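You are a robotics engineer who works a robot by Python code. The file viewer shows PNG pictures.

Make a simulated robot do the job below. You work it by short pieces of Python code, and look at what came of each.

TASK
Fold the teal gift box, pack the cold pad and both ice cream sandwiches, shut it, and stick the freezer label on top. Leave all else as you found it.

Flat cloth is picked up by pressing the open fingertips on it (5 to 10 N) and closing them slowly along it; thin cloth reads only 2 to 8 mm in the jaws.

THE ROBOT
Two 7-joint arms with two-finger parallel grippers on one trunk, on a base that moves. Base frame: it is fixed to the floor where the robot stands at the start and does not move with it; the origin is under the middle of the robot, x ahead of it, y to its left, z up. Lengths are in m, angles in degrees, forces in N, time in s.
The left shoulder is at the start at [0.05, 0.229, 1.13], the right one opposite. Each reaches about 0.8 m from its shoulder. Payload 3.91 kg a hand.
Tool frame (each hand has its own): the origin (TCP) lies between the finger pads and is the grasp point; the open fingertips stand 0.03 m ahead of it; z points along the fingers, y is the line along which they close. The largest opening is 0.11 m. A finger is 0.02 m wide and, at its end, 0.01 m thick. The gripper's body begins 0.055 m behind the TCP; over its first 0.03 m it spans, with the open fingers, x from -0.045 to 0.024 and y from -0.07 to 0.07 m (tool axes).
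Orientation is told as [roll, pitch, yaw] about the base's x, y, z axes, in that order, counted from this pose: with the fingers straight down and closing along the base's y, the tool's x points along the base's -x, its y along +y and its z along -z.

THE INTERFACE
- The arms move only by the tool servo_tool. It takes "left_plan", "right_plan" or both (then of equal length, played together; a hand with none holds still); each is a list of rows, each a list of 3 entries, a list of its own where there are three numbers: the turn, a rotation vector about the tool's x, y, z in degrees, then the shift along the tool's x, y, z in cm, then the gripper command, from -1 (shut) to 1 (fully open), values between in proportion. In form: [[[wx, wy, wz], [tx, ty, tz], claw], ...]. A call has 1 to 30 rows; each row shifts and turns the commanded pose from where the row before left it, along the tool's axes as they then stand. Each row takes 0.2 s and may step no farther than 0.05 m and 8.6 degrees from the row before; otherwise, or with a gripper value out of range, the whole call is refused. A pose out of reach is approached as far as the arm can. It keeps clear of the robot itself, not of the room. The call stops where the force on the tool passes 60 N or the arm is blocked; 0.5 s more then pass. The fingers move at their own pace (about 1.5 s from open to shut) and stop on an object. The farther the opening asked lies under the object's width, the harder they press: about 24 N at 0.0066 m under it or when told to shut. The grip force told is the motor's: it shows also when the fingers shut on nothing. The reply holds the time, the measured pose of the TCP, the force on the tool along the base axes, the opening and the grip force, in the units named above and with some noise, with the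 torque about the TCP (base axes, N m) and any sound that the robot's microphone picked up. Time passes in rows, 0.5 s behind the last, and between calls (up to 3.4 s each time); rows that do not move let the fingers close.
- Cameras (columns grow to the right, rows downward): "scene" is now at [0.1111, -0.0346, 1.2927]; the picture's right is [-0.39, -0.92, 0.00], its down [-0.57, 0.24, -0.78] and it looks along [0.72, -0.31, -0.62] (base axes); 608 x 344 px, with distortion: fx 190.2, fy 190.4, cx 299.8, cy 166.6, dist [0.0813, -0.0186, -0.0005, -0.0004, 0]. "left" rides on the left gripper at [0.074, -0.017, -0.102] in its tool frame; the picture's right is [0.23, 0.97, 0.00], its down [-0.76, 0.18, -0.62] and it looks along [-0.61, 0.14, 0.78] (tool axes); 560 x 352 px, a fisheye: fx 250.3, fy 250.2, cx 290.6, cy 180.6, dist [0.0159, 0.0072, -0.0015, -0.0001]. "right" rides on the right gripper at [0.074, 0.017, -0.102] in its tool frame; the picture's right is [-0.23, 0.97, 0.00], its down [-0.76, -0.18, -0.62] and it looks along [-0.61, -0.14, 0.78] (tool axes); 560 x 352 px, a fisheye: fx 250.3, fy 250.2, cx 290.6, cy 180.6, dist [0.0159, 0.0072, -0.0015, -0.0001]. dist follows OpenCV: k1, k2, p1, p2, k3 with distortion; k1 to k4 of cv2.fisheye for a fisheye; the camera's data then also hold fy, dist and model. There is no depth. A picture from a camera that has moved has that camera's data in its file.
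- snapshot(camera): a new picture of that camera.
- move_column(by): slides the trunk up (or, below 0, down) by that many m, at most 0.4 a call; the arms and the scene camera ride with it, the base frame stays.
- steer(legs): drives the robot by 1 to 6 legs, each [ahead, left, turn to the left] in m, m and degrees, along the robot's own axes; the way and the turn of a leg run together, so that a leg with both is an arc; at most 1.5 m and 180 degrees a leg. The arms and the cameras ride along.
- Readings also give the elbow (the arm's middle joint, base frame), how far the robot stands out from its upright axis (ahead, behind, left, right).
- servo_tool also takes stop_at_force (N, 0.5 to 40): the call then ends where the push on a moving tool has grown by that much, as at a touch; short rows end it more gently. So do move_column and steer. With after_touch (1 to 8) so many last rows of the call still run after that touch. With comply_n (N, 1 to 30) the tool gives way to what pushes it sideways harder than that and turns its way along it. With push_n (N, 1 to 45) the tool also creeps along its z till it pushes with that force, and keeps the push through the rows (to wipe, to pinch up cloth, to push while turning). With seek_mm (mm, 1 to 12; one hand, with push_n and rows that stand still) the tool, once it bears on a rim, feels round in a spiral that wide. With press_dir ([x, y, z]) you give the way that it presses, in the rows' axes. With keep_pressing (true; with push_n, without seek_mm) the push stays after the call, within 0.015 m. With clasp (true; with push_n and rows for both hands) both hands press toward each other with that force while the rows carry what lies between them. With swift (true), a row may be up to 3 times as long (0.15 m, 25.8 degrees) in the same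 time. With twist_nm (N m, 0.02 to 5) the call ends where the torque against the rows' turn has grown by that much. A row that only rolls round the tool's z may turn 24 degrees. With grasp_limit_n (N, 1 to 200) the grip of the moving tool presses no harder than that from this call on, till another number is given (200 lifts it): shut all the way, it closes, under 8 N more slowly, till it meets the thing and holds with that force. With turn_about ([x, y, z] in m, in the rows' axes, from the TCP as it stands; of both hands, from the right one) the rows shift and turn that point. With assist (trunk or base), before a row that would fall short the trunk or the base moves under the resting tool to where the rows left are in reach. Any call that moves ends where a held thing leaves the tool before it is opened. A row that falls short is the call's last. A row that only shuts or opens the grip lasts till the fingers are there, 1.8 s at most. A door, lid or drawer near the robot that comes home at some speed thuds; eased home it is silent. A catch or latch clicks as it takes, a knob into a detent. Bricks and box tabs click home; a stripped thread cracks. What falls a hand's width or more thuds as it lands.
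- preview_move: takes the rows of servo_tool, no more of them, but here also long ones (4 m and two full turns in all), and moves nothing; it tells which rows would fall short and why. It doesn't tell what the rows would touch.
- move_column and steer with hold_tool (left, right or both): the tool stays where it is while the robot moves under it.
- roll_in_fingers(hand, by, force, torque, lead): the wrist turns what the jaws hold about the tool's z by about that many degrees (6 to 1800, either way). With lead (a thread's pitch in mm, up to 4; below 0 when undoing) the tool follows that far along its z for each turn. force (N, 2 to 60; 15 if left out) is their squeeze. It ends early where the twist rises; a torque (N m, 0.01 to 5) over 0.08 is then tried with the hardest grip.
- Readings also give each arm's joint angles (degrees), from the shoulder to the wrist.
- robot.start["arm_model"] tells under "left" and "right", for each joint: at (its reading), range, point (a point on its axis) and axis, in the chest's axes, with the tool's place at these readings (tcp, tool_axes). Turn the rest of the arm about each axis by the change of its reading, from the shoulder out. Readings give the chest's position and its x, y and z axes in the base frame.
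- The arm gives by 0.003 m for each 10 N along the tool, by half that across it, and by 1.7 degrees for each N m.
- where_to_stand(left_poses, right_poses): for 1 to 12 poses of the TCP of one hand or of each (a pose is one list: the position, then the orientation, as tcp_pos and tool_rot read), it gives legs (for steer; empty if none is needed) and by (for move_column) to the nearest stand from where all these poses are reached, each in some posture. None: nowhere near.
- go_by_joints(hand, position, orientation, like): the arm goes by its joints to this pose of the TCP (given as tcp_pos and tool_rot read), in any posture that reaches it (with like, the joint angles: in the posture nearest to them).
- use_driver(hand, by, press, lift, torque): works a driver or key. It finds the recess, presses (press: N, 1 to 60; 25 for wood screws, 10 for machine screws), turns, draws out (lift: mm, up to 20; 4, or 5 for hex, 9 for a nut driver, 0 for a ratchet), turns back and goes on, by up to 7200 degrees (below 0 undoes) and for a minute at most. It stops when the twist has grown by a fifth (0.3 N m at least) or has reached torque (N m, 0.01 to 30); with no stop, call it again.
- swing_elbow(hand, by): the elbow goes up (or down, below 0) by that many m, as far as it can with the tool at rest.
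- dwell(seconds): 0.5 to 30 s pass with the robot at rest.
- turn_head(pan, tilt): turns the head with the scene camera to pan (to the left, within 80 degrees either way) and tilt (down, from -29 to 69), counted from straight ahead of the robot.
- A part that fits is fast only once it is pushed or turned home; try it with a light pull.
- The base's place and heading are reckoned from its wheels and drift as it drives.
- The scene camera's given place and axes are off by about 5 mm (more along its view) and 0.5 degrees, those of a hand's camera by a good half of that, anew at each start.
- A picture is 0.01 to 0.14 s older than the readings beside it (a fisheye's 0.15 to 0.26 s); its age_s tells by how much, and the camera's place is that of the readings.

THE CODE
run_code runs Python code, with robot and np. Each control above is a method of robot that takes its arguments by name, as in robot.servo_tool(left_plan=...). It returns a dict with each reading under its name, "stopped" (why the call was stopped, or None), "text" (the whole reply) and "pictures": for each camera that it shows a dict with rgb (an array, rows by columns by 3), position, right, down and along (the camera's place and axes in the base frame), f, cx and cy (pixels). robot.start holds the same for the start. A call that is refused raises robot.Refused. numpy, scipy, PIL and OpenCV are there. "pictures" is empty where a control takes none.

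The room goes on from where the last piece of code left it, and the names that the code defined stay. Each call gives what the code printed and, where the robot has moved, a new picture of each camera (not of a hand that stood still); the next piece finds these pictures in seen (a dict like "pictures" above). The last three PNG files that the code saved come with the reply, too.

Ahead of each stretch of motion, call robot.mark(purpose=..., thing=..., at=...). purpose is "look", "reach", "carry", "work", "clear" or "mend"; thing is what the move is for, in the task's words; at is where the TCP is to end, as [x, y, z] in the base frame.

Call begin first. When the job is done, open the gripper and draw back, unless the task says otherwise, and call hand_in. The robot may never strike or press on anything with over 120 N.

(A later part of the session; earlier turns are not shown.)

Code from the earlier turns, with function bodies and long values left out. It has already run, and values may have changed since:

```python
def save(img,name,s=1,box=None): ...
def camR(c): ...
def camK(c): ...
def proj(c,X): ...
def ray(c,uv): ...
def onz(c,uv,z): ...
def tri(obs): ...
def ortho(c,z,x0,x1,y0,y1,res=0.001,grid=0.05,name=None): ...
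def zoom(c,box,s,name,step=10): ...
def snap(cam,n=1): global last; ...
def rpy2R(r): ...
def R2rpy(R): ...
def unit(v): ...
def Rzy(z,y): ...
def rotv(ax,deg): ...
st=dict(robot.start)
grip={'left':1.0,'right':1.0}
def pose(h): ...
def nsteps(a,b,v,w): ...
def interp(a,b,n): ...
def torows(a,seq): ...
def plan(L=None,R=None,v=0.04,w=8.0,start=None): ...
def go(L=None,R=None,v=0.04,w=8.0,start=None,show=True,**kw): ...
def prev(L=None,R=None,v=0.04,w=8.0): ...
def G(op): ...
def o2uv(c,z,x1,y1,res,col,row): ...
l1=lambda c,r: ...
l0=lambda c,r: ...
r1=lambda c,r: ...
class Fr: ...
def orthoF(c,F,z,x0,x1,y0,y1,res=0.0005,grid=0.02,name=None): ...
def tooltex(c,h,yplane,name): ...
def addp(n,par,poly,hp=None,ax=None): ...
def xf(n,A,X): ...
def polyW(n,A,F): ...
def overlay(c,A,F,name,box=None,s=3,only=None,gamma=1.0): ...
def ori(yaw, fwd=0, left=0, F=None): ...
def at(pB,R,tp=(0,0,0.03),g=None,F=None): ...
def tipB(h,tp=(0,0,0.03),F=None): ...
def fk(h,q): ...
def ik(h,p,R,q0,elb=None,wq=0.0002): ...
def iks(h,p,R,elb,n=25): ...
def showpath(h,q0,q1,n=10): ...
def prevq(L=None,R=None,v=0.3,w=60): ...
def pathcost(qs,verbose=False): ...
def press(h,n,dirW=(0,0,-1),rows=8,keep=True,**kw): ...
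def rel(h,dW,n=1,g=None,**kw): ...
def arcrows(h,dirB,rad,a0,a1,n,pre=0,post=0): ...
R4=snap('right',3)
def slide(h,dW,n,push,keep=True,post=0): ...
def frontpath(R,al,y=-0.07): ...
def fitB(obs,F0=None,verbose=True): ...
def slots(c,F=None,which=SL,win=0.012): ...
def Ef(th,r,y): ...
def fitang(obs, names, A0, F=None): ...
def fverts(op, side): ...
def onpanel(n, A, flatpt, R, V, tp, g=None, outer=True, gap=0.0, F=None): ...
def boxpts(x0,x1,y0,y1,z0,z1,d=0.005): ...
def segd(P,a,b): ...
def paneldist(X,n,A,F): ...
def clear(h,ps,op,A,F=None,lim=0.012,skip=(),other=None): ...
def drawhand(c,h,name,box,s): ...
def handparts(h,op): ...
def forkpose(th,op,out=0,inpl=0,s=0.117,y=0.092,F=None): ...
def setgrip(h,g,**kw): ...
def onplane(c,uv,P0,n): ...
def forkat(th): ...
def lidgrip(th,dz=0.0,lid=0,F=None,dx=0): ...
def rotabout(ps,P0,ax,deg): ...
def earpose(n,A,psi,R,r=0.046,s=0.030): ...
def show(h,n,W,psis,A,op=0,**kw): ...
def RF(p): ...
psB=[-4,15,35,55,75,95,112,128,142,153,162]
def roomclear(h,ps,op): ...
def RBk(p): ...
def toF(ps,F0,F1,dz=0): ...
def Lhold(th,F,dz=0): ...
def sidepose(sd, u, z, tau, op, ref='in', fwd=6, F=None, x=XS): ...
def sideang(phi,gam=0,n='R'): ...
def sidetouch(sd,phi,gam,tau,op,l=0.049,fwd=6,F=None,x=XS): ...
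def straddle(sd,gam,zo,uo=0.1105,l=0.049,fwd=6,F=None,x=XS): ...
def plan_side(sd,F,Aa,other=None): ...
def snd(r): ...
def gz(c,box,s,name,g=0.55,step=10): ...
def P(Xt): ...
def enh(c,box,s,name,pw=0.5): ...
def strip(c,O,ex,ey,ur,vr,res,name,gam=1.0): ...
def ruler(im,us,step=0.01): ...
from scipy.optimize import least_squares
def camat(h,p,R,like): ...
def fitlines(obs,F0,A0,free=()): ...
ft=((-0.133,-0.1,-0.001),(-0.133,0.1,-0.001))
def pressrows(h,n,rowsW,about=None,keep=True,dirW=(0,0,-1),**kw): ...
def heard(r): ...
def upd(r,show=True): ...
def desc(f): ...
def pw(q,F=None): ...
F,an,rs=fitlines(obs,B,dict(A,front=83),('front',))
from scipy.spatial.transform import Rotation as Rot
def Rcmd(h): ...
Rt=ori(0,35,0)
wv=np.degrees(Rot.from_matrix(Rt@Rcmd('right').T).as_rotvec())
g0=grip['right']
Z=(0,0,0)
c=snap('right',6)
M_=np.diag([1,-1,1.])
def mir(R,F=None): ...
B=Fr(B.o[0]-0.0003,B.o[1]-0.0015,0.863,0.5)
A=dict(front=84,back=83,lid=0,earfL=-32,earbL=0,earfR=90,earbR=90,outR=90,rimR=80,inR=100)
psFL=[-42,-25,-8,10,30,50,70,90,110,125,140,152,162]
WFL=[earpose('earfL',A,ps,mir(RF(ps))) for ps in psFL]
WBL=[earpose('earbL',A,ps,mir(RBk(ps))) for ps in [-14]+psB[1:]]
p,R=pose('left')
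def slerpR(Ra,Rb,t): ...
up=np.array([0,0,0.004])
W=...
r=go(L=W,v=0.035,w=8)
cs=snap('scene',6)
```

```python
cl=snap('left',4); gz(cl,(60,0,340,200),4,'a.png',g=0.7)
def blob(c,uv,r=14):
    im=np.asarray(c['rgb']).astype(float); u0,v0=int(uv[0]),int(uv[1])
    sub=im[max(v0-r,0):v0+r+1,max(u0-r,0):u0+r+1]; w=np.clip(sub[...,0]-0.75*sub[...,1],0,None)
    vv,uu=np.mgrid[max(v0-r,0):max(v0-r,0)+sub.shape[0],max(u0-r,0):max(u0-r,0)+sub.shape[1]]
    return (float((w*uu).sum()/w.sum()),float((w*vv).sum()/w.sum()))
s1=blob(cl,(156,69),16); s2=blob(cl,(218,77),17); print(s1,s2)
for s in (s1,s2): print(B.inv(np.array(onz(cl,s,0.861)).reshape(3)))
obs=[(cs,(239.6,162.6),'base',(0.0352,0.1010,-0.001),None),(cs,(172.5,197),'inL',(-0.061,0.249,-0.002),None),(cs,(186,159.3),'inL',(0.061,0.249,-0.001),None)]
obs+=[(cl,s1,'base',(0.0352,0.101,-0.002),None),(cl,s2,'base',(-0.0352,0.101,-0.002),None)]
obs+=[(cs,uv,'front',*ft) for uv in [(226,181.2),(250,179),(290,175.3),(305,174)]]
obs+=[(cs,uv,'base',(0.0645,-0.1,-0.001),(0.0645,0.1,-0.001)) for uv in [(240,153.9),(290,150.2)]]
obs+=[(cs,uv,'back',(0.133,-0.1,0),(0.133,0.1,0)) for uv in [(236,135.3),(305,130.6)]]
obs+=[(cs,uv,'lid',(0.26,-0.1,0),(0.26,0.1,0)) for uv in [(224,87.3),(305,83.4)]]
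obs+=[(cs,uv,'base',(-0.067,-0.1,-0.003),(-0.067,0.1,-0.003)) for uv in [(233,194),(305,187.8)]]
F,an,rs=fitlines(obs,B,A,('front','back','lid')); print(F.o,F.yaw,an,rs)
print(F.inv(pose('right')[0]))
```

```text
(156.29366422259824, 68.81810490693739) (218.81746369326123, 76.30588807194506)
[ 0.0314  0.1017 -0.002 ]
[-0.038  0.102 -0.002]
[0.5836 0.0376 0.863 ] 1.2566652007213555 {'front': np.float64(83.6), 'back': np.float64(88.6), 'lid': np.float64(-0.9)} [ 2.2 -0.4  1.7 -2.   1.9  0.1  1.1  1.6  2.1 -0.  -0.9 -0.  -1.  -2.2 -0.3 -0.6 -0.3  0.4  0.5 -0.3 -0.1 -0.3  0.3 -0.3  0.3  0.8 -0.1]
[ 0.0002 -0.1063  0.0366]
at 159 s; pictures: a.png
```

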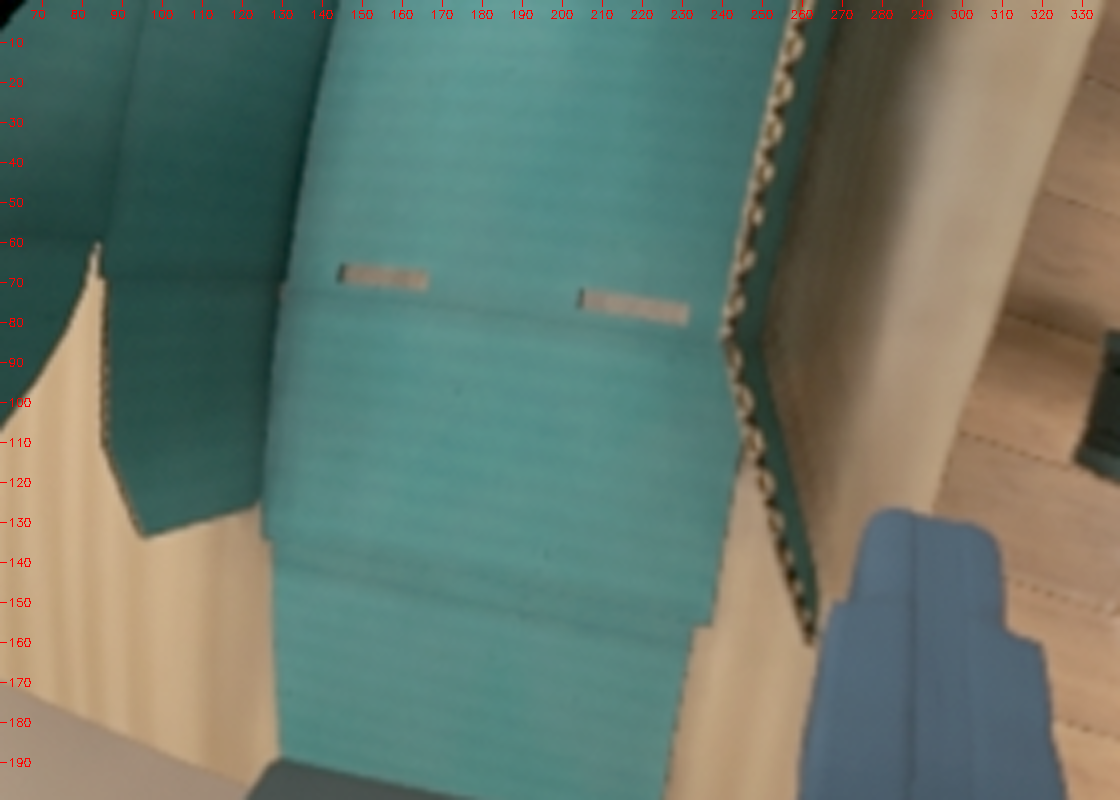

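```python
B=F; A.update(front=83.6,back=88.5,lid=-1)
print(B.inv(np.array(onz(cl,(262,160),0.862+0.047)).reshape(3)),B.inv(np.array(onz(cl,(241,85),0.862+0.064)).reshape(3)))
WFL=[earpose('earfL',A,ps,mir(RF(ps))) for ps in psFL]; WFL=[(q[0],q[1],-1) for q in WFL]
psBL=[-14]+psB[1:]
WBL=[earpose('earbL',A,ps,mir(RBk(ps))) for ps in psBL]; WBL=[(q[0],q[1],-1) for q in WBL]
for ps,q in zip(psBL,WBL):
    print(ps,pw(q),clear('left',q,0,dict(A,earfL=80,earbL=max(ps,0)),lim=0.01,skip=('earbL',)))
def prevrows(L=None,R=None,v=0.04,w=8.0):
    rows,cur,seq=plan(L,R,v,w,None)
    n=len(next(iter(rows.values())))
    if n>30: return prevq(L=L,R=R)
    r=robot.preview_move(**{h+'_plan':rows[h] for h in rows}); return n,r['text']
print(pw(WFL[0]))
print(prevrows(L=WFL,v=0.03,w=8.5))
```

```text
[-0.0928  0.1624  0.046 ] [-0.0704  0.1067  0.063 ]
-14 ([0.0952, 0.1453, 0.0292], [-50.0, 10.0, 0.0], 0.0) []
15 ([0.0671, 0.1527, 0.03], [-47.9, 8.5, 0.0], 0.0) []
35 ([0.051, 0.1501, 0.0304], [-45.1, 6.5, 0.0], 0.0) []
55 ([0.036, 0.1412, 0.0308], [-40.9, 4.5, 0.0], 0.0) ['body/dustL 3']
75 ([0.025, 0.1269, 0.0311], [-32.5, 1.3, 0.0], 0.0) ['body/dustL -1']
95 ([0.0201, 0.1109, 0.0312], [-24.1, -2.3, 0.0], 0.0) ['body/dustL 9']
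112 ([0.0194, 0.0995, 0.0312], [-18.9, -5.1, 0.0], 0.0) []
128 ([0.0218, 0.0878, 0.0312], [-14.8, -6.0, 0.0], 0.0) []
142 ([0.027, 0.0777, 0.031], [-11.2, -6.8, 0.0], 0.0) ['body/dustL 9']
153 ([0.0332, 0.0705, 0.0309], [-8.3, -7.5, 0.0], 0.0) ['body/lid 5', 'body/dustL 5']
162 ([0.0396, 0.0655, 0.0307], [-6.0, -8.0, 0.0], 0.0) ['body/lid -0', 'body/dustL -0']
([-0.1165, 0.1242, 0.0245], [-5.2, 15.9, 88.6], 0.0)
(20, 'left hand would fall short: row 1, 2, 3 (row 1: joint 4 at its end (1 is at the shoulder); short by 0.011 m and 0.0 degrees; another posture of the arm reaches the last pose; with assist the robot looks for a place from which the rows are in reach)')
at 159 s; pictures: scene
```

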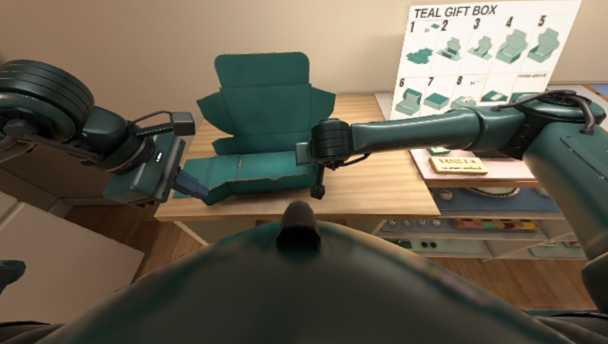

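```python
def RFl(ps): return ori(np.interp(ps,(-30,162),(88,5)),np.interp(ps,(-30,60,162),(-3,0,-6)),-np.interp(ps,(-30,70,162),(8,8,4)))
def RBl(ps): return ori(0,np.interp(ps,(0,55,110,162),(-8,7,16,21)),-np.interp(ps,(0,50,100,162),(50,44,22,6)))
print(R2rpy(B.R.T@RFl(-30)),R2rpy(B.R.T@mir(RF(-30))),R2rpy(B.R.T@RBl(50)))
psFL=[-33,-10,10,30,50,70,90,110,125,140,152,162]
WFL=[earpose('earfL',A,ps,RFl(ps)) for ps in psFL]; WFL=[(q[0],q[1],-1) for q in WFL]
WBL=[earpose('earbL',A,ps,RBl(ps)) for ps in psBL]; WBL=[(q[0],q[1],-1) for q in WBL]
for ps,q in zip(psFL,WFL):
    print(ps,pw(q),clear('left',q,0,dict(A,earfL=max(ps,-22)),lim=0.008))
for ps,q in zip(psBL,WBL):
    print(ps,pw(q),clear('left',q,0,dict(A,earfL=80,earbL=max(ps,0)),lim=0.01))
W0=[(WFL[0][0]+np.array([-0.002,0,0.035]),WFL[0][1],-1)]
print(prevrows(L=W0+WFL,v=0.03,w=8.5))
```

```text
[ 2.7473  8.0898 88.4041] [-5.2004 15.9375 88.5684] [-44.      -5.6364   0.    ]
-33 ([-0.113, 0.1313, 0.0249], [2.7, 8.1, 88.4], 0.0) ['f-/earfL 4']
-10 ([-0.0972, 0.1468, 0.0267], [0.8, 8.3, 79.6], 0.0) ['f-/earfL 0']
10 ([-0.0784, 0.1533, 0.0288], [-1.1, 8.1, 70.7], 0.0) ['f-/earfL 1']
30 ([-0.0591, 0.1521, 0.031], [-2.9, 7.5, 61.9], 0.0) ['f-/earfL 0']
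50 ([-0.0435, 0.1455, 0.0327], [-4.5, 6.6, 53.2], 0.0) ['f-/earfL -1']
70 ([-0.0315, 0.1349, 0.0341], [-5.3, 6.0, 44.5], 0.0) ['f-/earfL -1']
90 ([-0.0236, 0.1204, 0.0349], [-4.7, 5.6, 36.0], 0.0) ['f-/earfL -1', 'f+/earfL 7']
110 ([-0.0212, 0.1037, 0.0352], [-4.2, 5.5, 27.4], 0.0) ['f-/earfL -1', 'f+/earfL 5']
125 ([-0.0234, 0.0908, 0.035], [-3.9, 5.6, 21.0], 0.0) ['f-/earfL -1', 'f+/earfL 4']
140 ([-0.0292, 0.0789, 0.0343], [-3.6, 5.8, 14.5], 0.0) ['f-/earfL -1', 'f+/earfL 3']
152 ([-0.0359, 0.0708, 0.0336], [-3.5, 6.1, 9.3], 0.0) ['f-/earfL -0', 'f+/earfL 2']
162 ([-0.0426, 0.0654, 0.0328], [-3.5, 6.3, 5.0], 0.0) ['f-/earfL -0', 'f+/earfL 1']
-14 ([0.0956, 0.1452, 0.0292], [-50.0, 8.0, -0.0], 0.0) []
15 ([0.0675, 0.1528, 0.03], [-48.2, 3.9, 0.0], 0.0) ['f-/earbL -0', 'f+/earbL 1']
35 ([0.0513, 0.1503, 0.0304], [-45.8, -1.5, 0.0], 0.0) ['f-/earbL -0', 'f+/earbL 3']
55 ([0.0362, 0.1415, 0.0308], [-41.8, -7.0, 0.0], 0.0) ['f-/earbL -0', 'f+/earbL 4']
75 ([0.0251, 0.127, 0.0311], [-33.0, -10.3, -0.0], 0.0) ['f-/earbL -1', 'f+/earbL 5']
95 ([0.0201, 0.1107, 0.0312], [-24.2, -13.5, -0.0], 0.0) ['f-/earbL -0', 'f+/earbL 6']
112 ([0.0197, 0.0988, 0.0312], [-18.9, -16.2, -0.0], 0.0) ['f-/earbL -1', 'f+/earfL 10', 'f+/earbL 6']
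128 ([0.0226, 0.0868, 0.0311], [-14.8, -17.7, 0.0], 0.0) ['f-/earbL -1', 'f+/earbL 4']
142 ([0.028, 0.0769, 0.031], [-11.2, -19.1, -0.0], 0.0) ['f-/earbL -0', 'f+/earbL 3']
153 ([0.0341, 0.07, 0.0308], [-8.3, -20.1, 0.0], 0.0) ['f-/earbL -0', 'f+/earbL 2']
162 ([0.0403, 0.0653, 0.0307], [-6.0, -21.0, 0.0], 0.0) ['f-/earbL -0', 'f+/earbL 2']
(22, 'every row is in reach')
at 159 s; pictures: scene
```

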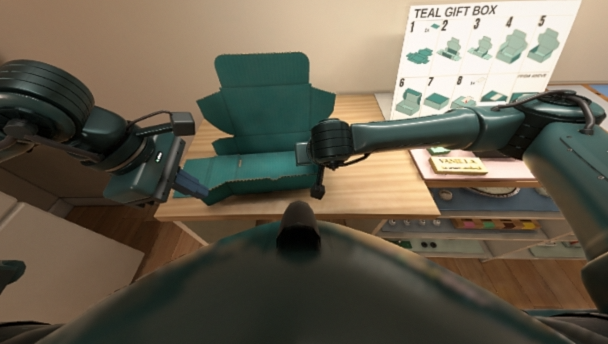

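```python
robot.mark(purpose="work",thing="teal gift box: fold front left ear",at=[round(float(x),3) for x in WFL[-1][0]])
r=go(L=W0+WFL,v=0.03,w=8.5)
print(tipB('left'))
cl=snap('left',2); save(cl['rgb'],'a.png',2)
WT=[at((-0.032,0.069,0.058),ori(4,-5,-8),g=-1),at((-0.02,0.09,0.085),ori(2,-4,-16),g=-1),at((0.03,0.16,0.085),ori(0,-6,-36),g=-1),at((0.085,0.195,0.055),ori(0,-8,-48),g=-1),at((0.098,0.175,0.032),ori(0,-8,-50),g=-1)]
for q in WT: print(pw(q),clear('left',q,0,dict(A,earfL=80),lim=0.012))
print(prevq(L=WT+WBL))
```

```text
t 163.8 stopped: None
  left [0.5416, 0.1029, 0.9272] [-3.5, 6.4, 6.5] F [0.4, 1.1, 0.3] T [0.0, 0.0, -0.03] op 0.0002 17.8
  right [0.5863, -0.0692, 0.8996] [-0.2, -34.0, 0.8] F [1.2, -1.0, 5.6] T [0.02, 0.15, -0.01] op 0.0093 15.5
   {"left joints allow a turn about the tool's z of": [70.0, -270.0]}
[-0.0437  0.0641  0.0344]
([-0.032, 0.069, 0.058], [-7.6, 5.5, 4.0], 0.0) []
([-0.02, 0.09, 0.085], [-15.9, 4.5, 1.9], 0.0) []
([0.03, 0.16, 0.085], [-36.0, 6.0, 0.0], 0.0) []
([0.085, 0.195, 0.055], [-48.0, 8.0, 0.0], 0.0) []
([0.098, 0.175, 0.032], [-50.0, 8.0, -0.0], 0.0) []
every row is in reach
at 164 s; pictures: scene, left, a.png
```

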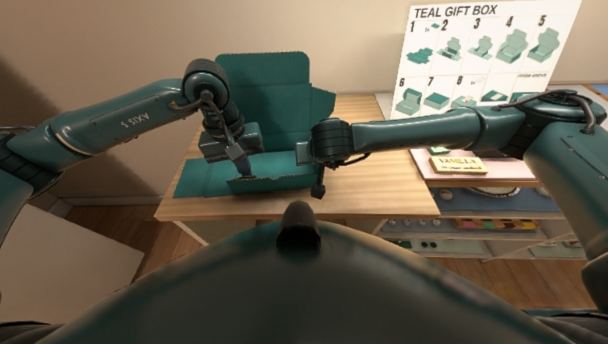

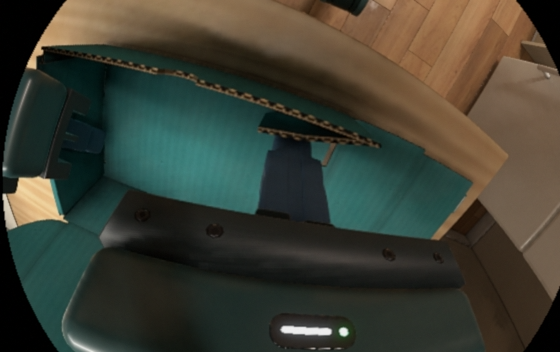

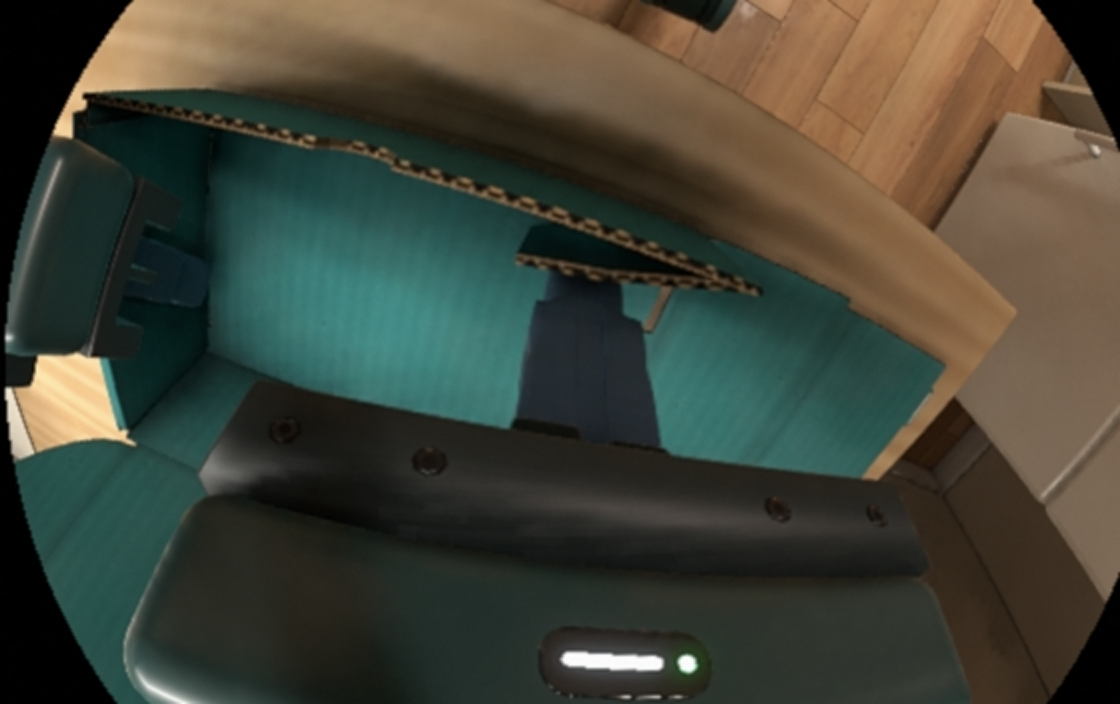

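```python
robot.mark(purpose="reach",thing="teal gift box: back left ear",at=[round(float(x),3) for x in WBL[0][0]])
r=go(L=WT+WBL[:1],v=0.035,w=8.5)
print(tipB('left'))
if not r['stopped'] and np.linalg.norm(st['left_contact_force'])<4:
    robot.mark(purpose="work",thing="teal gift box: fold back left ear",at=[round(float(x),3) for x in WBL[-1][0]])
    r=go(L=WBL[1:],v=0.03,w=8.5)
    print(tipB('left'))
cl=snap('left',2); save(cl['rgb'],'a.png',2)
```

```text
t 166.6 stopped: None
  left [0.678, 0.2089, 0.9113] [-50.2, 7.9, 1.3] F [0.1, 0.4, -0.7] T [0.02, -0.02, -0.03] op 0.0002 17.8
  right [0.5862, -0.0691, 0.8996] [-0.2, -34.0, 0.8] F [1.1, 0.4, 4.6] T [0.0, 0.08, -0.02] op 0.0093 15.2
   {"left joints allow a turn about the tool's z of": [20.0, -340.0]}
[0.0955 0.1462 0.0293]
t 169.3 stopped: None
  left [0.61, 0.1085, 0.9216] [-5.7, -21.0, 0.9] F [-1.2, 1.1, -0.3] T [0.04, -0.03, 0.02] op 0.0002 17.9
  right [0.5857, -0.069, 0.8996] [-0.1, -34.0, 0.8] F [-0.7, -2.0, 5.7] T [0.06, 0.08, -0.01] op 0.0093 15.5
   {"left joints allow a turn about the tool's z of": [70.0, -300.0]}
[0.0387 0.0673 0.0307]
at 169 s; pictures: scene, left, a.png
```

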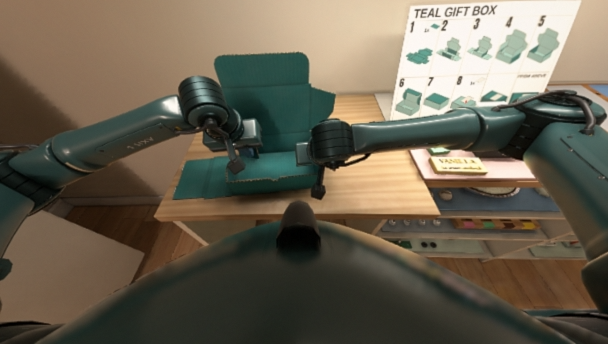

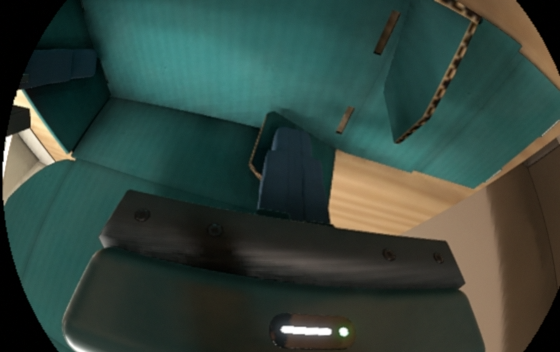

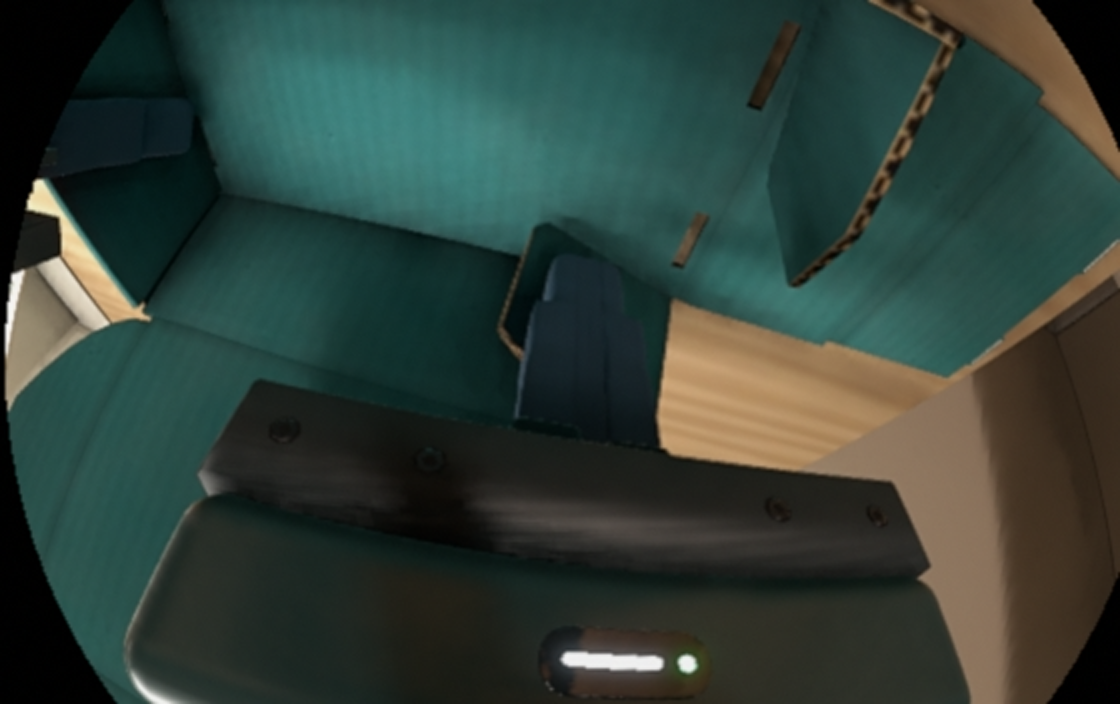

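```python
def carry(ps,F0,F1):
    return (F1.p(F0.inv(ps[0])),F1.R@F0.R.T@ps[1],None)
Bn=Fr(0.68,0.03,0.863,-3.0); Bu=Fr(0.68,0.03,0.863+0.057,-3.0); Bm=Fr(0.61,0.0355,0.863+0.04,0.1)
pr=pose('right')
A.update(earfL=81,earbL=81)
def at2(pB,yaw,fwd,left,F,g=-1,tp=(0,0,0.03)): return at(pB,ori(yaw,fwd,left,F),tp,g,F)
L1_=[at2((0.022,0.072,0.06),0,19,-10,B),at2((0.008,0.095,0.088),0,14,-20,B),at2((0.0,0.19,0.095),0,8,-42,B),at2((0.0,0.275,0.085),0,6,-52,B)]
L2_=[at2((-0.004,0.29,0.01),0,6,-55,Bm),at2((-0.004,0.278,-0.038),0,6,-55,Bu)]
R2_=[carry(pr,B,Bm),carry(pr,B,Bu)]
L3_=[at2((-0.004,0.226,-0.041),0,6,-55,Bu)]
for q in L1_: print(pw(q),clear('left',q,0,A,lim=0.012))
for q,F_ in zip(L2_+L3_,(Bm,Bu,Bu)): print(pw(q,F_),clear('left',q,0,A,F=F_,lim=0.012))
# side path with lagging rim and growing forward lean
def sideang2(phi,gam):
    k=np.interp(gam,(0,90,172),(0.5,0.42,0.33)); return {'outL':phi,'rimL':gam*k,'inL':gam*(1-k)}
def stouch(phi,gam,tau,op,l,fwd,x,F):
    R=ori(0,fwd,-tau,F); Aa=sideang2(phi,gam)
    P=F.p(np.array(xf('inL',Aa,np.array([[x,0.182+l,-0.0014]]))).reshape(3))
    n=F.R@(np.array(xf('inL',Aa,np.array([[x,0.182+l,-1.0]]))).reshape(3)-np.array(xf('inL',Aa,np.array([[x,0.182+l,0.0]]))).reshape(3))
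    V=np.array([[sx*0.0095,-op/2-dy,z] for sx in (-1,1) for dy,z in ((0,0.03),(0.006,0.03),(0.0095,0.024))])
    c0=np.array([0,-op/2,0.03]); off=((V-c0)@R.T@n).min()
    return (P-R@c0-off*n,R,G(op) if op>0 else -1)
print(pw(stouch(45,0,54,0,0.036,6,-0.004,Bn),Bn)); print(pw(stouch(90,34,49,0.07,0.049,6,-0.004,Bn),Bn)); print(pw(stouch(90,114,21.5,0.0588,0.049,6,-0.004,Bn),Bn))
print(np.round(Bn.R.T@ori(0,6,-50,Bn),2))
print(prevq(L=L1_+L2_+L3_)); print(prevq(R=R2_+[carry(pr,B,Bn)]))
```

```text
([0.022, 0.072, 0.06], [-10.0, -19.0, -0.0], 0.0) []
([0.008, 0.095, 0.088], [-20.0, -14.0, 0.0], 0.0) []
([-0.0, 0.19, 0.095], [-42.0, -8.0, 0.0], 0.0) []
([-0.0, 0.275, 0.085], [-52.0, -6.0, 0.0], 0.0) []
([-0.004, 0.29, 0.01], [-55.0, -6.0, -0.0], 0.0) []
([-0.004, 0.278, -0.038], [-55.0, -6.0, -0.0], 0.0) []
([-0.004, 0.226, -0.041], [-55.0, -6.0, -0.0], 0.0) ['f-/inL 3']
([-0.004, 0.1932, 0.0704], [-54.0, -6.0, 0.0], 0.0)
([-0.0012, 0.1039, 0.0896], [-49.0, -6.0, -0.0], 0.07)
([-0.0029, 0.0847, 0.0434], [-21.5, -6.0, 0.0], 0.0588)
[[-0.99  0.08  0.07]
 [-0.    0.64 -0.77]
 [-0.1  -0.76 -0.64]]
left hand would fall short: row 6, 7 (row 6: joint 6, 7 at its end (1 is at the shoulder); short by 0.059 m and 3.0 degrees; another posture of the arm reaches the last pose; with assist the robot looks for a place from which the rows are in reach)
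every row is in reach
at 169 s; pictures: scene
```

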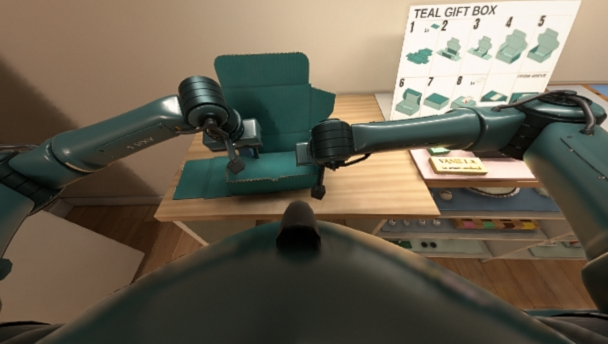

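```python
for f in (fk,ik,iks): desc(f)
am=robot.start['arm_model']; print(am['left']['range'],am['right']['range']); print(st['left_joint angles'])
for F0 in (Fr(0.584,0.037,0.863,1.2),Fr(0.63,0.03,0.863,1),Fr(0.68,0.03,0.863,3),Fr(0.68,0.0,0.863,0)):
  Fu=Fr(F0.o[0],F0.o[1],0.92,F0.yaw)
  for fwd in (6,20,32):
    W=L1_[:3]+[at2((0,0.28,0.07),0,fwd,-52,B),at2((-0.004,0.278,-0.038),0,fwd,-55,Fu),at2((-0.004,0.226,-0.041),0,fwd,-55,Fu),stouch(45,0,54,0,0.036,fwd,-0.004,F0),stouch(90,4,50,0.054,0.049,fwd,-0.004,F0),stouch(90,114,21.5,0.0588,0.049,fwd,-0.004,F0)]
    print(F0.o[:2],fwd,prevq(L=W)[:150])
```

```text
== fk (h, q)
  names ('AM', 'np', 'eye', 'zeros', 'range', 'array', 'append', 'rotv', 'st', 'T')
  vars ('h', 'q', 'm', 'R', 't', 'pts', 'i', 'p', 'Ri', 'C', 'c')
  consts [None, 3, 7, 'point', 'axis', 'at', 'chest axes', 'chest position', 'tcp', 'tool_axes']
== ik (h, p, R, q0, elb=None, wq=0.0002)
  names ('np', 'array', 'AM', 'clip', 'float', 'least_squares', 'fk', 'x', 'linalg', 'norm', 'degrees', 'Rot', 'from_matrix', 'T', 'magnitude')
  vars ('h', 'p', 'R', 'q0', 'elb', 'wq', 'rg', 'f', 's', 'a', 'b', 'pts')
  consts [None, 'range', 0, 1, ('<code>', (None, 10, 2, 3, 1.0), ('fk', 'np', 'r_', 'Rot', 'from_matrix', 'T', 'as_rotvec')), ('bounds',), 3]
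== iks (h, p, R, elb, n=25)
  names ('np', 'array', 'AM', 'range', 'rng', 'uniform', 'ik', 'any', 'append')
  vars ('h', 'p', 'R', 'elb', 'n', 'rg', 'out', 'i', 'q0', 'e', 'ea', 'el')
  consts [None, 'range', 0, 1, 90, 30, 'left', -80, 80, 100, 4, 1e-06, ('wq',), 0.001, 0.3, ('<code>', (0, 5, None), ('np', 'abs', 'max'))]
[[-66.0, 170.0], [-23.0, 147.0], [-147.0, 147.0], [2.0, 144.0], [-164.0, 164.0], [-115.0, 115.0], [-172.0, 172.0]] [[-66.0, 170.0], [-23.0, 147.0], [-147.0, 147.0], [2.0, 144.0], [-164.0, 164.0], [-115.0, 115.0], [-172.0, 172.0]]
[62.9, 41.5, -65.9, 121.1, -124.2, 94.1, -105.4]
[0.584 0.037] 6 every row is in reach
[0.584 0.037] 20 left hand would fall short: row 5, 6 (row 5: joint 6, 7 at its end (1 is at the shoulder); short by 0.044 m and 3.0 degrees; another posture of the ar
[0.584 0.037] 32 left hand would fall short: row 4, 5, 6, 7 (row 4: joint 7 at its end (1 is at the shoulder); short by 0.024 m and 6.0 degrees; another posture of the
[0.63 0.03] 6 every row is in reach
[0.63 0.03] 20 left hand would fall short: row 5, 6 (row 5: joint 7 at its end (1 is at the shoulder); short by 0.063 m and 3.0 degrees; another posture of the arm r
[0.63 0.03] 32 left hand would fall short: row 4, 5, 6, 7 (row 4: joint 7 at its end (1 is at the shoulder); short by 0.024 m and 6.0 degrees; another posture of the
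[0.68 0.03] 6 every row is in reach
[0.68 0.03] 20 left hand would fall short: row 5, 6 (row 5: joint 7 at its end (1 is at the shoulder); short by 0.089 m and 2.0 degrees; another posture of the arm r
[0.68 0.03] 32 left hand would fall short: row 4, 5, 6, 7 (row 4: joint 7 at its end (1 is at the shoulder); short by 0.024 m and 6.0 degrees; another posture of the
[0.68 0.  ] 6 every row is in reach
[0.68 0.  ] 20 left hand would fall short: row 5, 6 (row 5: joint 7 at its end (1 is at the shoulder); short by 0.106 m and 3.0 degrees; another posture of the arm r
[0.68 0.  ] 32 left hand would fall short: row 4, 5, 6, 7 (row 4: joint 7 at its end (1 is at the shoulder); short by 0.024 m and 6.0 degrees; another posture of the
at 169 s; pictures: scene
```

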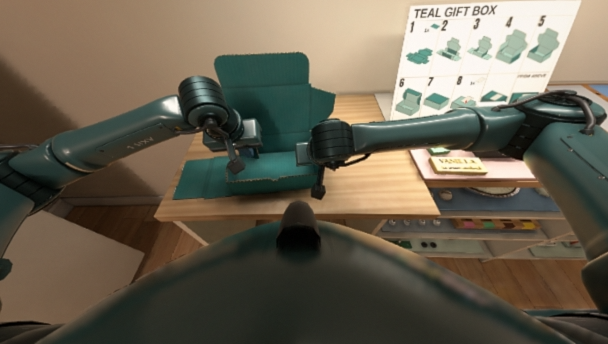

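```python
def flapframe(sd,psi,beta,F):
    # returns hinge point, e_s (along lid), e_d (along flap from its crease), outer normal
    b=np.radians(beta); ps=np.radians(psi)
    es=np.array([-np.sin(b),0,np.cos(b)]); en=np.array([-np.cos(b),0,-np.sin(b)]); eo=np.array([0,sd,0.])
    ed=np.cos(ps)*eo+np.sin(ps)*en; no=np.cross(ed,es)*sd
    O=np.array([0.0665,sd*0.096,0.0655])
    return F.p(O),F.R@es,F.R@ed,F.R@no
def flapgrip(sd,psi,beta,F,gam=25,s=0.08,d=0.033,back=0.0,g=None,camup=True):
    O,es,ed,no=flapframe(sd,psi,beta,F); gm=np.radians(gam)
    u=np.cos(gm)*es+np.sin(gm)*ed; z=-u
    x=(np.sin(gm)*es-np.cos(gm)*ed)*(1 if camup else -1); y=np.cross(z,x)
    R=np.c_[x,y,z]; tip=O+s*es+d*ed+back*u
    return (tip-0.03*z,R,g)
def track(h,W,q0=None,verbose=True,elb=None):
    q=np.array(q0 if q0 is not None else st[h+'_joint angles'],float); rg=np.array(am[h]['range']); out=[]
    for w in W:
        res=ik(h,w[0],w[1],q,elb); q=np.array(res[0]); out.append(q)
        if verbose: print('  ',np.round(q,0),'err %.4f %.1f'%(res[1],res[2]),'margin %.0f'%np.min(np.minimum(q-rg[:,0],rg[:,1]-q)),'elbow',np.round(res[3],2))
    return out
Bn=Fr(0.68,0.01,0.863,0.0)
for h,sd in (('left',1),('right',-1)):
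    print(h)
    W=[flapgrip(sd,ps,be,Bn) for ps,be in ((0,0),(30,0),(60,0),(92,0),(92,18),(92,36))]+[flapgrip(sd,92,36,Bn,back=0.05)]
    sols=iks(h,W[0][0],W[0][1],np.array(st[h+'_elbow']))
    print([np.round(s[0],0) for s in sols])
    s0=min(sols,key=lambda s:np.abs(np.array(s[0])[:6]-np.array(st[h+'_joint angles'])[:6]).sum())
    track(h,W,s0[0])
```

```text
left
[]
Traceback (most recent call last):
  File "code112", line 26, in <module>
    s0=min(sols,key=lambda s:np.abs(np.array(s[0])[:6]-np.array(st[h+'_joint angles'])[:6]).sum())
ValueError: min() iterable argument is empty
at 169 s; pictures: none, as the robot has not moved
```

```python
print(ik('left',*pose('left'),np.array(st['left_joint angles'])))
print(fk('left',np.array(st['left_joint angles'])))
W=[flapgrip(1,ps,be,Bn) for ps,be in ((0,0),(30,0),(60,0),(92,0),(92,18),(92,36))]
for q in W: print(pw(q,Bn), np.round(np.linalg.det(q[1]),2))
```

```text
(array([  62.8866,   41.7229,  -65.824 ,  121.1484, -124.0254,   94.1156, -105.4986]), np.float64(2.93644005103391e-08), np.float64(1.0666860750053174e-05), array([0.4616, 0.4073, 1.0276]))
(array([0.6101, 0.1071, 0.9215]), array([[-0.9328,  0.021 ,  0.3597],
       [-0.0142,  0.9954, -0.0949],
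       [-0.3601, -0.0936, -0.9282]]), [array([0.2213, 0.1686, 1.1312]), array([0.2264, 0.2328, 1.1312]), array([0.2931, 0.2893, 1.0995]), array([0.4622, 0.4063, 1.0273]), array([0.5007, 0.3182, 1.0465]), array([0.5417, 0.1251, 1.0979]), array([0.5615, 0.1199, 1.0468])])
([0.0665, 0.129, 0.1455], [0.0, 25.0, 90.0], None) 1.0
([0.05, 0.1246, 0.1455], [0.0, 25.0, 120.0], None) 1.0
([0.0379, 0.1125, 0.1455], [0.0, 25.0, 150.0], None) 1.0
([0.0335, 0.0948, 0.1455], [0.0, 25.0, -178.0], None) 1.0
([0.0104, 0.0948, 0.1314], [0.8, 43.0, -177.5], None) 1.0
([-0.0072, 0.0948, 0.1108], [2.4, 61.0, -176.3], None) 1.0
at 169 s; pictures: none, as the robot has not moved
```

```python
rng2=np.random.default_rng(1)
def sols_for(h,w,elb=None,n=14):
    rg=np.array(am[h]['range']); out=[]
    q00=np.array(st[h+'_joint angles'],float)
    for i in range(n):
        q0=q00.copy()
        if i: q0[4]=rng2.uniform(-160,160); q0[5]=rng2.uniform(-100,100); q0[6]=rng2.uniform(-165,165)
        res=ik(h,w[0],w[1],q0,None)
        if res[1]<0.001 and res[2]<0.3 and not any(np.abs(res[0]-o[0]).max()<12 for o in out): out.append(res)
    return out
for h,sd in (('left',1),('right',-1)):
    print(h)
    W=[flapgrip(sd,ps,be,Bn) for ps,be in ((0,0),(30,0),(60,0),(92,0),(92,18),(92,36))]+[flapgrip(sd,92,36,Bn,back=0.05)]
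    S=sols_for(h,W[0])
    for s in S: print(np.round(s[0]),np.round(s[3],2))
    S=[s for s in S if s[0][5]>0]
    s0=min(S,key=lambda s:np.abs(np.array(s[0])[:4]-np.array(st[h+'_joint angles'])[:4]).sum())
    track(h,W,s0[0])
```

```text
left
[ 75.  30. -45.  69. -97. 104. -51.] [0.51 0.35 1.07]
[103.  38. -98.  69. -60.  79. -56.] [0.49 0.39 1.18]
[ 109.   37. -110.   69.  128.  -75.  121.] [0.49 0.38 1.21]
[ 97.  38. -88.  69. 113. -83. 126.] [0.49 0.39 1.16]
[ 92.  38. -78.  69. -73.  88. -53.] [0.5  0.39 1.14]
[ 110.   36. -112.   69.  -50.   74.  -60.] [0.49 0.38 1.21]
[  68.   21.  -25.   69.   66. -115.  126.] [0.51 0.31 1.04]
[ 116.   34. -124.   69.  140.  -70.  116.] [0.48 0.37 1.24]
[ 82.  34. -59.  69. -86.  97. -51.] [0.5  0.37 1.1 ]
   [ 82.  34. -59.  69. -86.  97. -51.] err 0.0000 0.0 margin 18 elbow [0.5  0.37 1.1 ]
   [ 78.  41. -58.  89. -95.  89. -12.] err 0.0000 0.0 margin 26 elbow [0.48 0.4  1.09]
   [  78.   40.  -59.  100. -108.   92.   28.] err 0.0000 0.0 margin 23 elbow [0.49 0.4  1.09]
   [  80.   31.  -63.  100. -120.  104.   64.] err 0.0000 0.0 margin 11 elbow [0.51 0.36 1.09]
   [  74.   37.  -67.  120. -139.   99.   75.] err 0.0000 0.0 margin 16 elbow [0.49 0.38 1.07]
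   [  73.   41.  -84.  131. -164.   96.   90.] err 0.0000 0.0 margin 0 elbow [0.48 0.4  1.06]
   [  75.   40.  -82.  139. -161.  106.   92.] err 0.0000 0.0 margin 3 elbow [0.48 0.4  1.07]
right
[ 84.  17. -58.  54. -91.  98. -58.] [ 0.48 -0.32  1.11]
[ 85.  18. -61.  54.  92. -97. 122.] [ 0.48 -0.33  1.12]
[ 95.  21. -84.  54. 111. -87. 120.] [ 0.48 -0.34  1.16]
[ 113.   16. -127.   54.  150.  -73.  108.] [ 0.47 -0.32  1.24]
[ 103.   20. -101.   54.  -54.   80.  -63.] [ 0.47 -0.34  1.19]
[ 120.    9. -147.   54.   -8.   69.  -82.] [ 0.46 -0.28  1.27]
[ 93.  20. -79.  54. -73.  89. -59.] [ 0.48 -0.34  1.15]
   [ 93.  20. -79.  54. -73.  89. -59.] err 0.0000 0.0 margin 26 elbow [ 0.48 -0.34  1.15]
   [ 93.  30. -81.  78. -83.  77. -17.] err 0.0000 0.0 margin 38 elbow [ 0.46 -0.38  1.15]
   [ 95.  30. -84.  90. -96.  76.  26.] err 0.0000 0.0 margin 39 elbow [ 0.46 -0.38  1.16]
   [  98.   22.  -87.   90. -105.   86.   66.] err 0.0000 0.0 margin 29 elbow [ 0.47 -0.34  1.17]
   [  95.   28.  -91.  111. -128.   83.   84.] err 0.0000 0.0 margin 32 elbow [ 0.46 -0.37  1.15]
   [  88.   29.  -99.  123. -157.   87.   98.] err 0.0000 0.0 margin 7 elbow [ 0.46 -0.38  1.12]
   [  91.   29.  -96.  132. -154.   95.  100.] err 0.0000 0.0 margin 10 elbow [ 0.46 -0.38  1.13]
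at 169 s; pictures: none, as the robot has not moved
```

```python
Bn=Fr(0.68,0.0,0.863,0.5); Bu=Fr(0.68,0.0,0.92,0.5); Bm=Fr(0.615,0.026,0.863+0.04,1.0)
XT=0.018
def sstraddle(gam,zo,fwd,F,uo=0.1105,l=0.049):
    def f(x):
        q=stouch(90,gam,x[0],x[1],l,fwd,XT,F)
        P=F.inv(q[0]+q[1]@np.array([0,x[1]/2,0.03])); return [(P[1]-uo)*1000,(P[2]-zo)*1000]
    s=least_squares(f,[20,0.05],x_scale=[10,0.01]); return stouch(90,gam,s.x[0],s.x[1],l,fwd,XT,F),s.x
def side_left(F):
    out=[]
    for (phi,gam,tau,op,l),fw in zip(((45,0,54,0,0.036),(57,0,53,0.012,0.04),(69,0,52,0.026,0.044),(80,0,51,0.04,0.047),(90,4,50,0.054,0.049),(90,18,50,0.064,0.049),(90,34,49,0.07,0.049)),(3,4,5,6,7,8,8)):
        out.append((stouch(phi,gam,tau,op,l,fw,XT,F),op,sideang2(phi,gam)))
    for (gam,zo),fw in zip(((50,0.056),(62,0.051),(75,0.046),(88,0.042),(101,0.038),(114,0.034),(127,0.030),(140,0.027),(152,0.025),(163,0.024),(172,0.024)),(8,9,10,12,14,17,20,24,28,32,35)):
        q,x=sstraddle(gam,zo,fw,F); out.append((q,x[1],sideang2(90,gam)))
    return out
SL=side_left(Bn)
for q,op,an in SL:
    Aa=dict(A); Aa.update(an)
    if an['outL']>=80: Aa.update(earfL=90,earbL=90)
    print({k:round(v) for k,v in an.items()},pw(q,Bn),[x for x in clear('left',q,op,Aa,F=Bn,lim=0.009) if not (x[0]=='f' and ('inL' in x or 'outL' in x or 'ear' in x))])
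L1_=[at2((0.022,0.072,0.06),0,19,-10,B),at2((0.012,0.095,0.088),0,14,-20,B),at2((0.015,0.19,0.095),0,6,-42,B),at2((0.03,0.275,0.085),0,3,-52,B)]
L2_=[at2((XT+0.01,0.288,0.005),0,2,-55,Bm),at2((XT,0.278,-0.038),0,2,-55,Bu)]
pr=pose('right'); R2_=[carry(pr,B,Bm),carry(pr,B,Bu)]
L3_=[at2((XT,0.226,-0.041),0,2,-55,Bu)]
for q in L1_: print(pw(q),clear('left',q,0,A,lim=0.012))
print(prevq(L=L1_+L2_+L3_+[s[0] for s in SL])); print(prevq(R=R2_+[carry(pr,B,Bn)]))
_=track('left',L1_+L2_+L3_+[s[0] for s in SL[::3]])
```

```text
{'outL': 45, 'rimL': 0, 'inL': 0} ([0.018, 0.193, 0.0706], [-54.0, -3.0, 0.0], 0.0) []
{'outL': 57, 'rimL': 0, 'inL': 0} ([0.0183, 0.1809, 0.0861], [-53.0, -4.0, -0.0], 0.012) []
{'outL': 69, 'rimL': 0, 'inL': 0} ([0.0189, 0.1647, 0.0975], [-52.0, -5.0, -0.0], 0.026) []
{'outL': 80, 'rimL': 0, 'inL': 0} ([0.0196, 0.1476, 0.1026], [-51.0, -6.0, 0.0], 0.04) []
{'outL': 90, 'rimL': 2, 'inL': 2} ([0.0205, 0.1267, 0.1027], [-50.0, -7.0, -0.0], 0.054) []
{'outL': 90, 'rimL': 9, 'inL': 9} ([0.0214, 0.1162, 0.0975], [-50.0, -8.0, 0.0], 0.064) []
{'outL': 90, 'rimL': 16, 'inL': 18} ([0.0217, 0.104, 0.0898], [-49.0, -8.0, 0.0], 0.07) []
{'outL': 90, 'rimL': 23, 'inL': 27} ([0.0216, 0.0899, 0.0814], [-51.2, -8.0, 0.0], 0.0658) ['f+/rimL 7']
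{'outL': 90, 'rimL': 28, 'inL': 34} ([0.0218, 0.0866, 0.0748], [-45.3, -9.0, -0.0], 0.0678) []
{'outL': 90, 'rimL': 32, 'inL': 42} ([0.0217, 0.0841, 0.0672], [-39.2, -10.0, 0.0], 0.0682) []
{'outL': 90, 'rimL': 37, 'inL': 51} ([0.0218, 0.0827, 0.0598], [-33.3, -12.0, 0.0], 0.0665) []
{'outL': 90, 'rimL': 41, 'inL': 60} ([0.0216, 0.0825, 0.0523], [-27.7, -14.0, 0.0], 0.0632) []
{'outL': 90, 'rimL': 45, 'inL': 69} ([0.0213, 0.0836, 0.0448], [-22.8, -17.0, 0.0], 0.0584) []
{'outL': 90, 'rimL': 48, 'inL': 79} ([0.0208, 0.0859, 0.0377], [-18.4, -20.0, -0.0], 0.0519) []
{'outL': 90, 'rimL': 51, 'inL': 89} ([0.0201, 0.0893, 0.0317], [-13.6, -24.0, -0.0], 0.0436) []
{'outL': 90, 'rimL': 53, 'inL': 99} ([0.0192, 0.0934, 0.0273], [-8.5, -28.0, 0.0], 0.0346) ['f+/rimL 6']
{'outL': 90, 'rimL': 55, 'inL': 108} ([0.0183, 0.0978, 0.0245], [-2.5, -32.0, 0.0], 0.0254) ['f+/rimL 2']
{'outL': 90, 'rimL': 57, 'inL': 115} ([0.0175, 0.1018, 0.0233], [5.6, -35.0, -0.0], 0.0174) ['f+/rimL -1', 'body/rimL 7', 'body/inL 7']
([0.022, 0.072, 0.06], [-10.0, -19.0, -0.0], 0.0) []
([0.012, 0.095, 0.088], [-20.0, -14.0, 0.0], 0.0) []
([0.015, 0.19, 0.095], [-42.0, -6.0, 0.0], 0.0) []
([0.03, 0.275, 0.085], [-52.0, -3.0, -0.0], 0.0) []
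every row is in reach
every row is in reach
   [  64.   45.  -61.  125. -116.   94. -106.] err 0.0000 0.0 margin 19 elbow [0.45 0.42 1.04]
   [  61.   55.  -52.  125. -101.   87. -114.] err 0.0000 0.0 margin 19 elbow [0.42 0.46 1.05]
   [  46.   78.  -43.  112.  -64.   69. -151.] err 0.0000 0.0 margin 21 elbow [0.32 0.53 1.09]
   [  26.   78.  -25.   92.  -50.   79. -172.] err 0.0000 0.0 margin 0 elbow [0.3  0.53 1.07]
   [  25.   60.  -13.   81.  -65.   91. -172.] err 0.0000 0.0 margin 0 elbow [0.33 0.49 1.  ]
   [  35.   38.   -3.   68.  -90.  103. -172.] err 0.0008 0.4 margin 0 elbow [0.4  0.41 0.94]
   [  34.   34.   -5.   74.  -91.   99. -167.] err 0.0000 0.0 margin 5 elbow [0.4  0.39 0.93]
   [  38.   33.   -6.   82.  -92.  100. -156.] err 0.0000 0.0 margin 15 elbow [0.42 0.39 0.94]
   [  42.   30.  -10.   89.  -96.   99. -149.] err 0.0000 0.0 margin 16 elbow [0.43 0.37 0.94]
   [  42.   26.  -14.   91. -101.   95. -147.] err 0.0000 0.0 margin 20 elbow [0.44 0.35 0.94]
   [  43.   25.  -21.   94. -111.   95. -143.] err 0.0000 0.0 margin 20 elbow [0.44 0.34 0.94]
   [  45.   25.  -31.  101. -127.   97. -136.] err 0.0000 0.0 margin 18 elbow [0.45 0.34 0.94]
   [  44.   26.  -40.  109. -145.   98. -130.] err 0.0000 0.0 margin 17 elbow [0.44 0.34 0.94]
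at 169 s; pictures: scene
```

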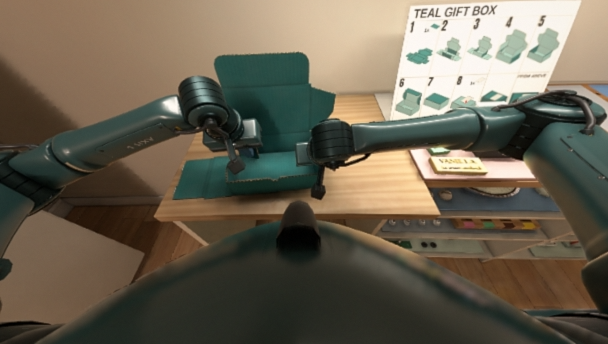

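```python
cs=snap('scene',3)
gz(cs,(0,150,200,344),5,'a.png',g=0.6)
gz(R4,(400,100,560,300),5,'b.png',g=0.7)
X=tri([(R4,(437,148)),(cs,(144,251))]); print(X)
```

```text
(array([0.4372, 0.0139, 1.0721]), [array([-368.7,  358.8]), array([135.7, -91.7])])
at 169 s; pictures: a.png, b.png
```

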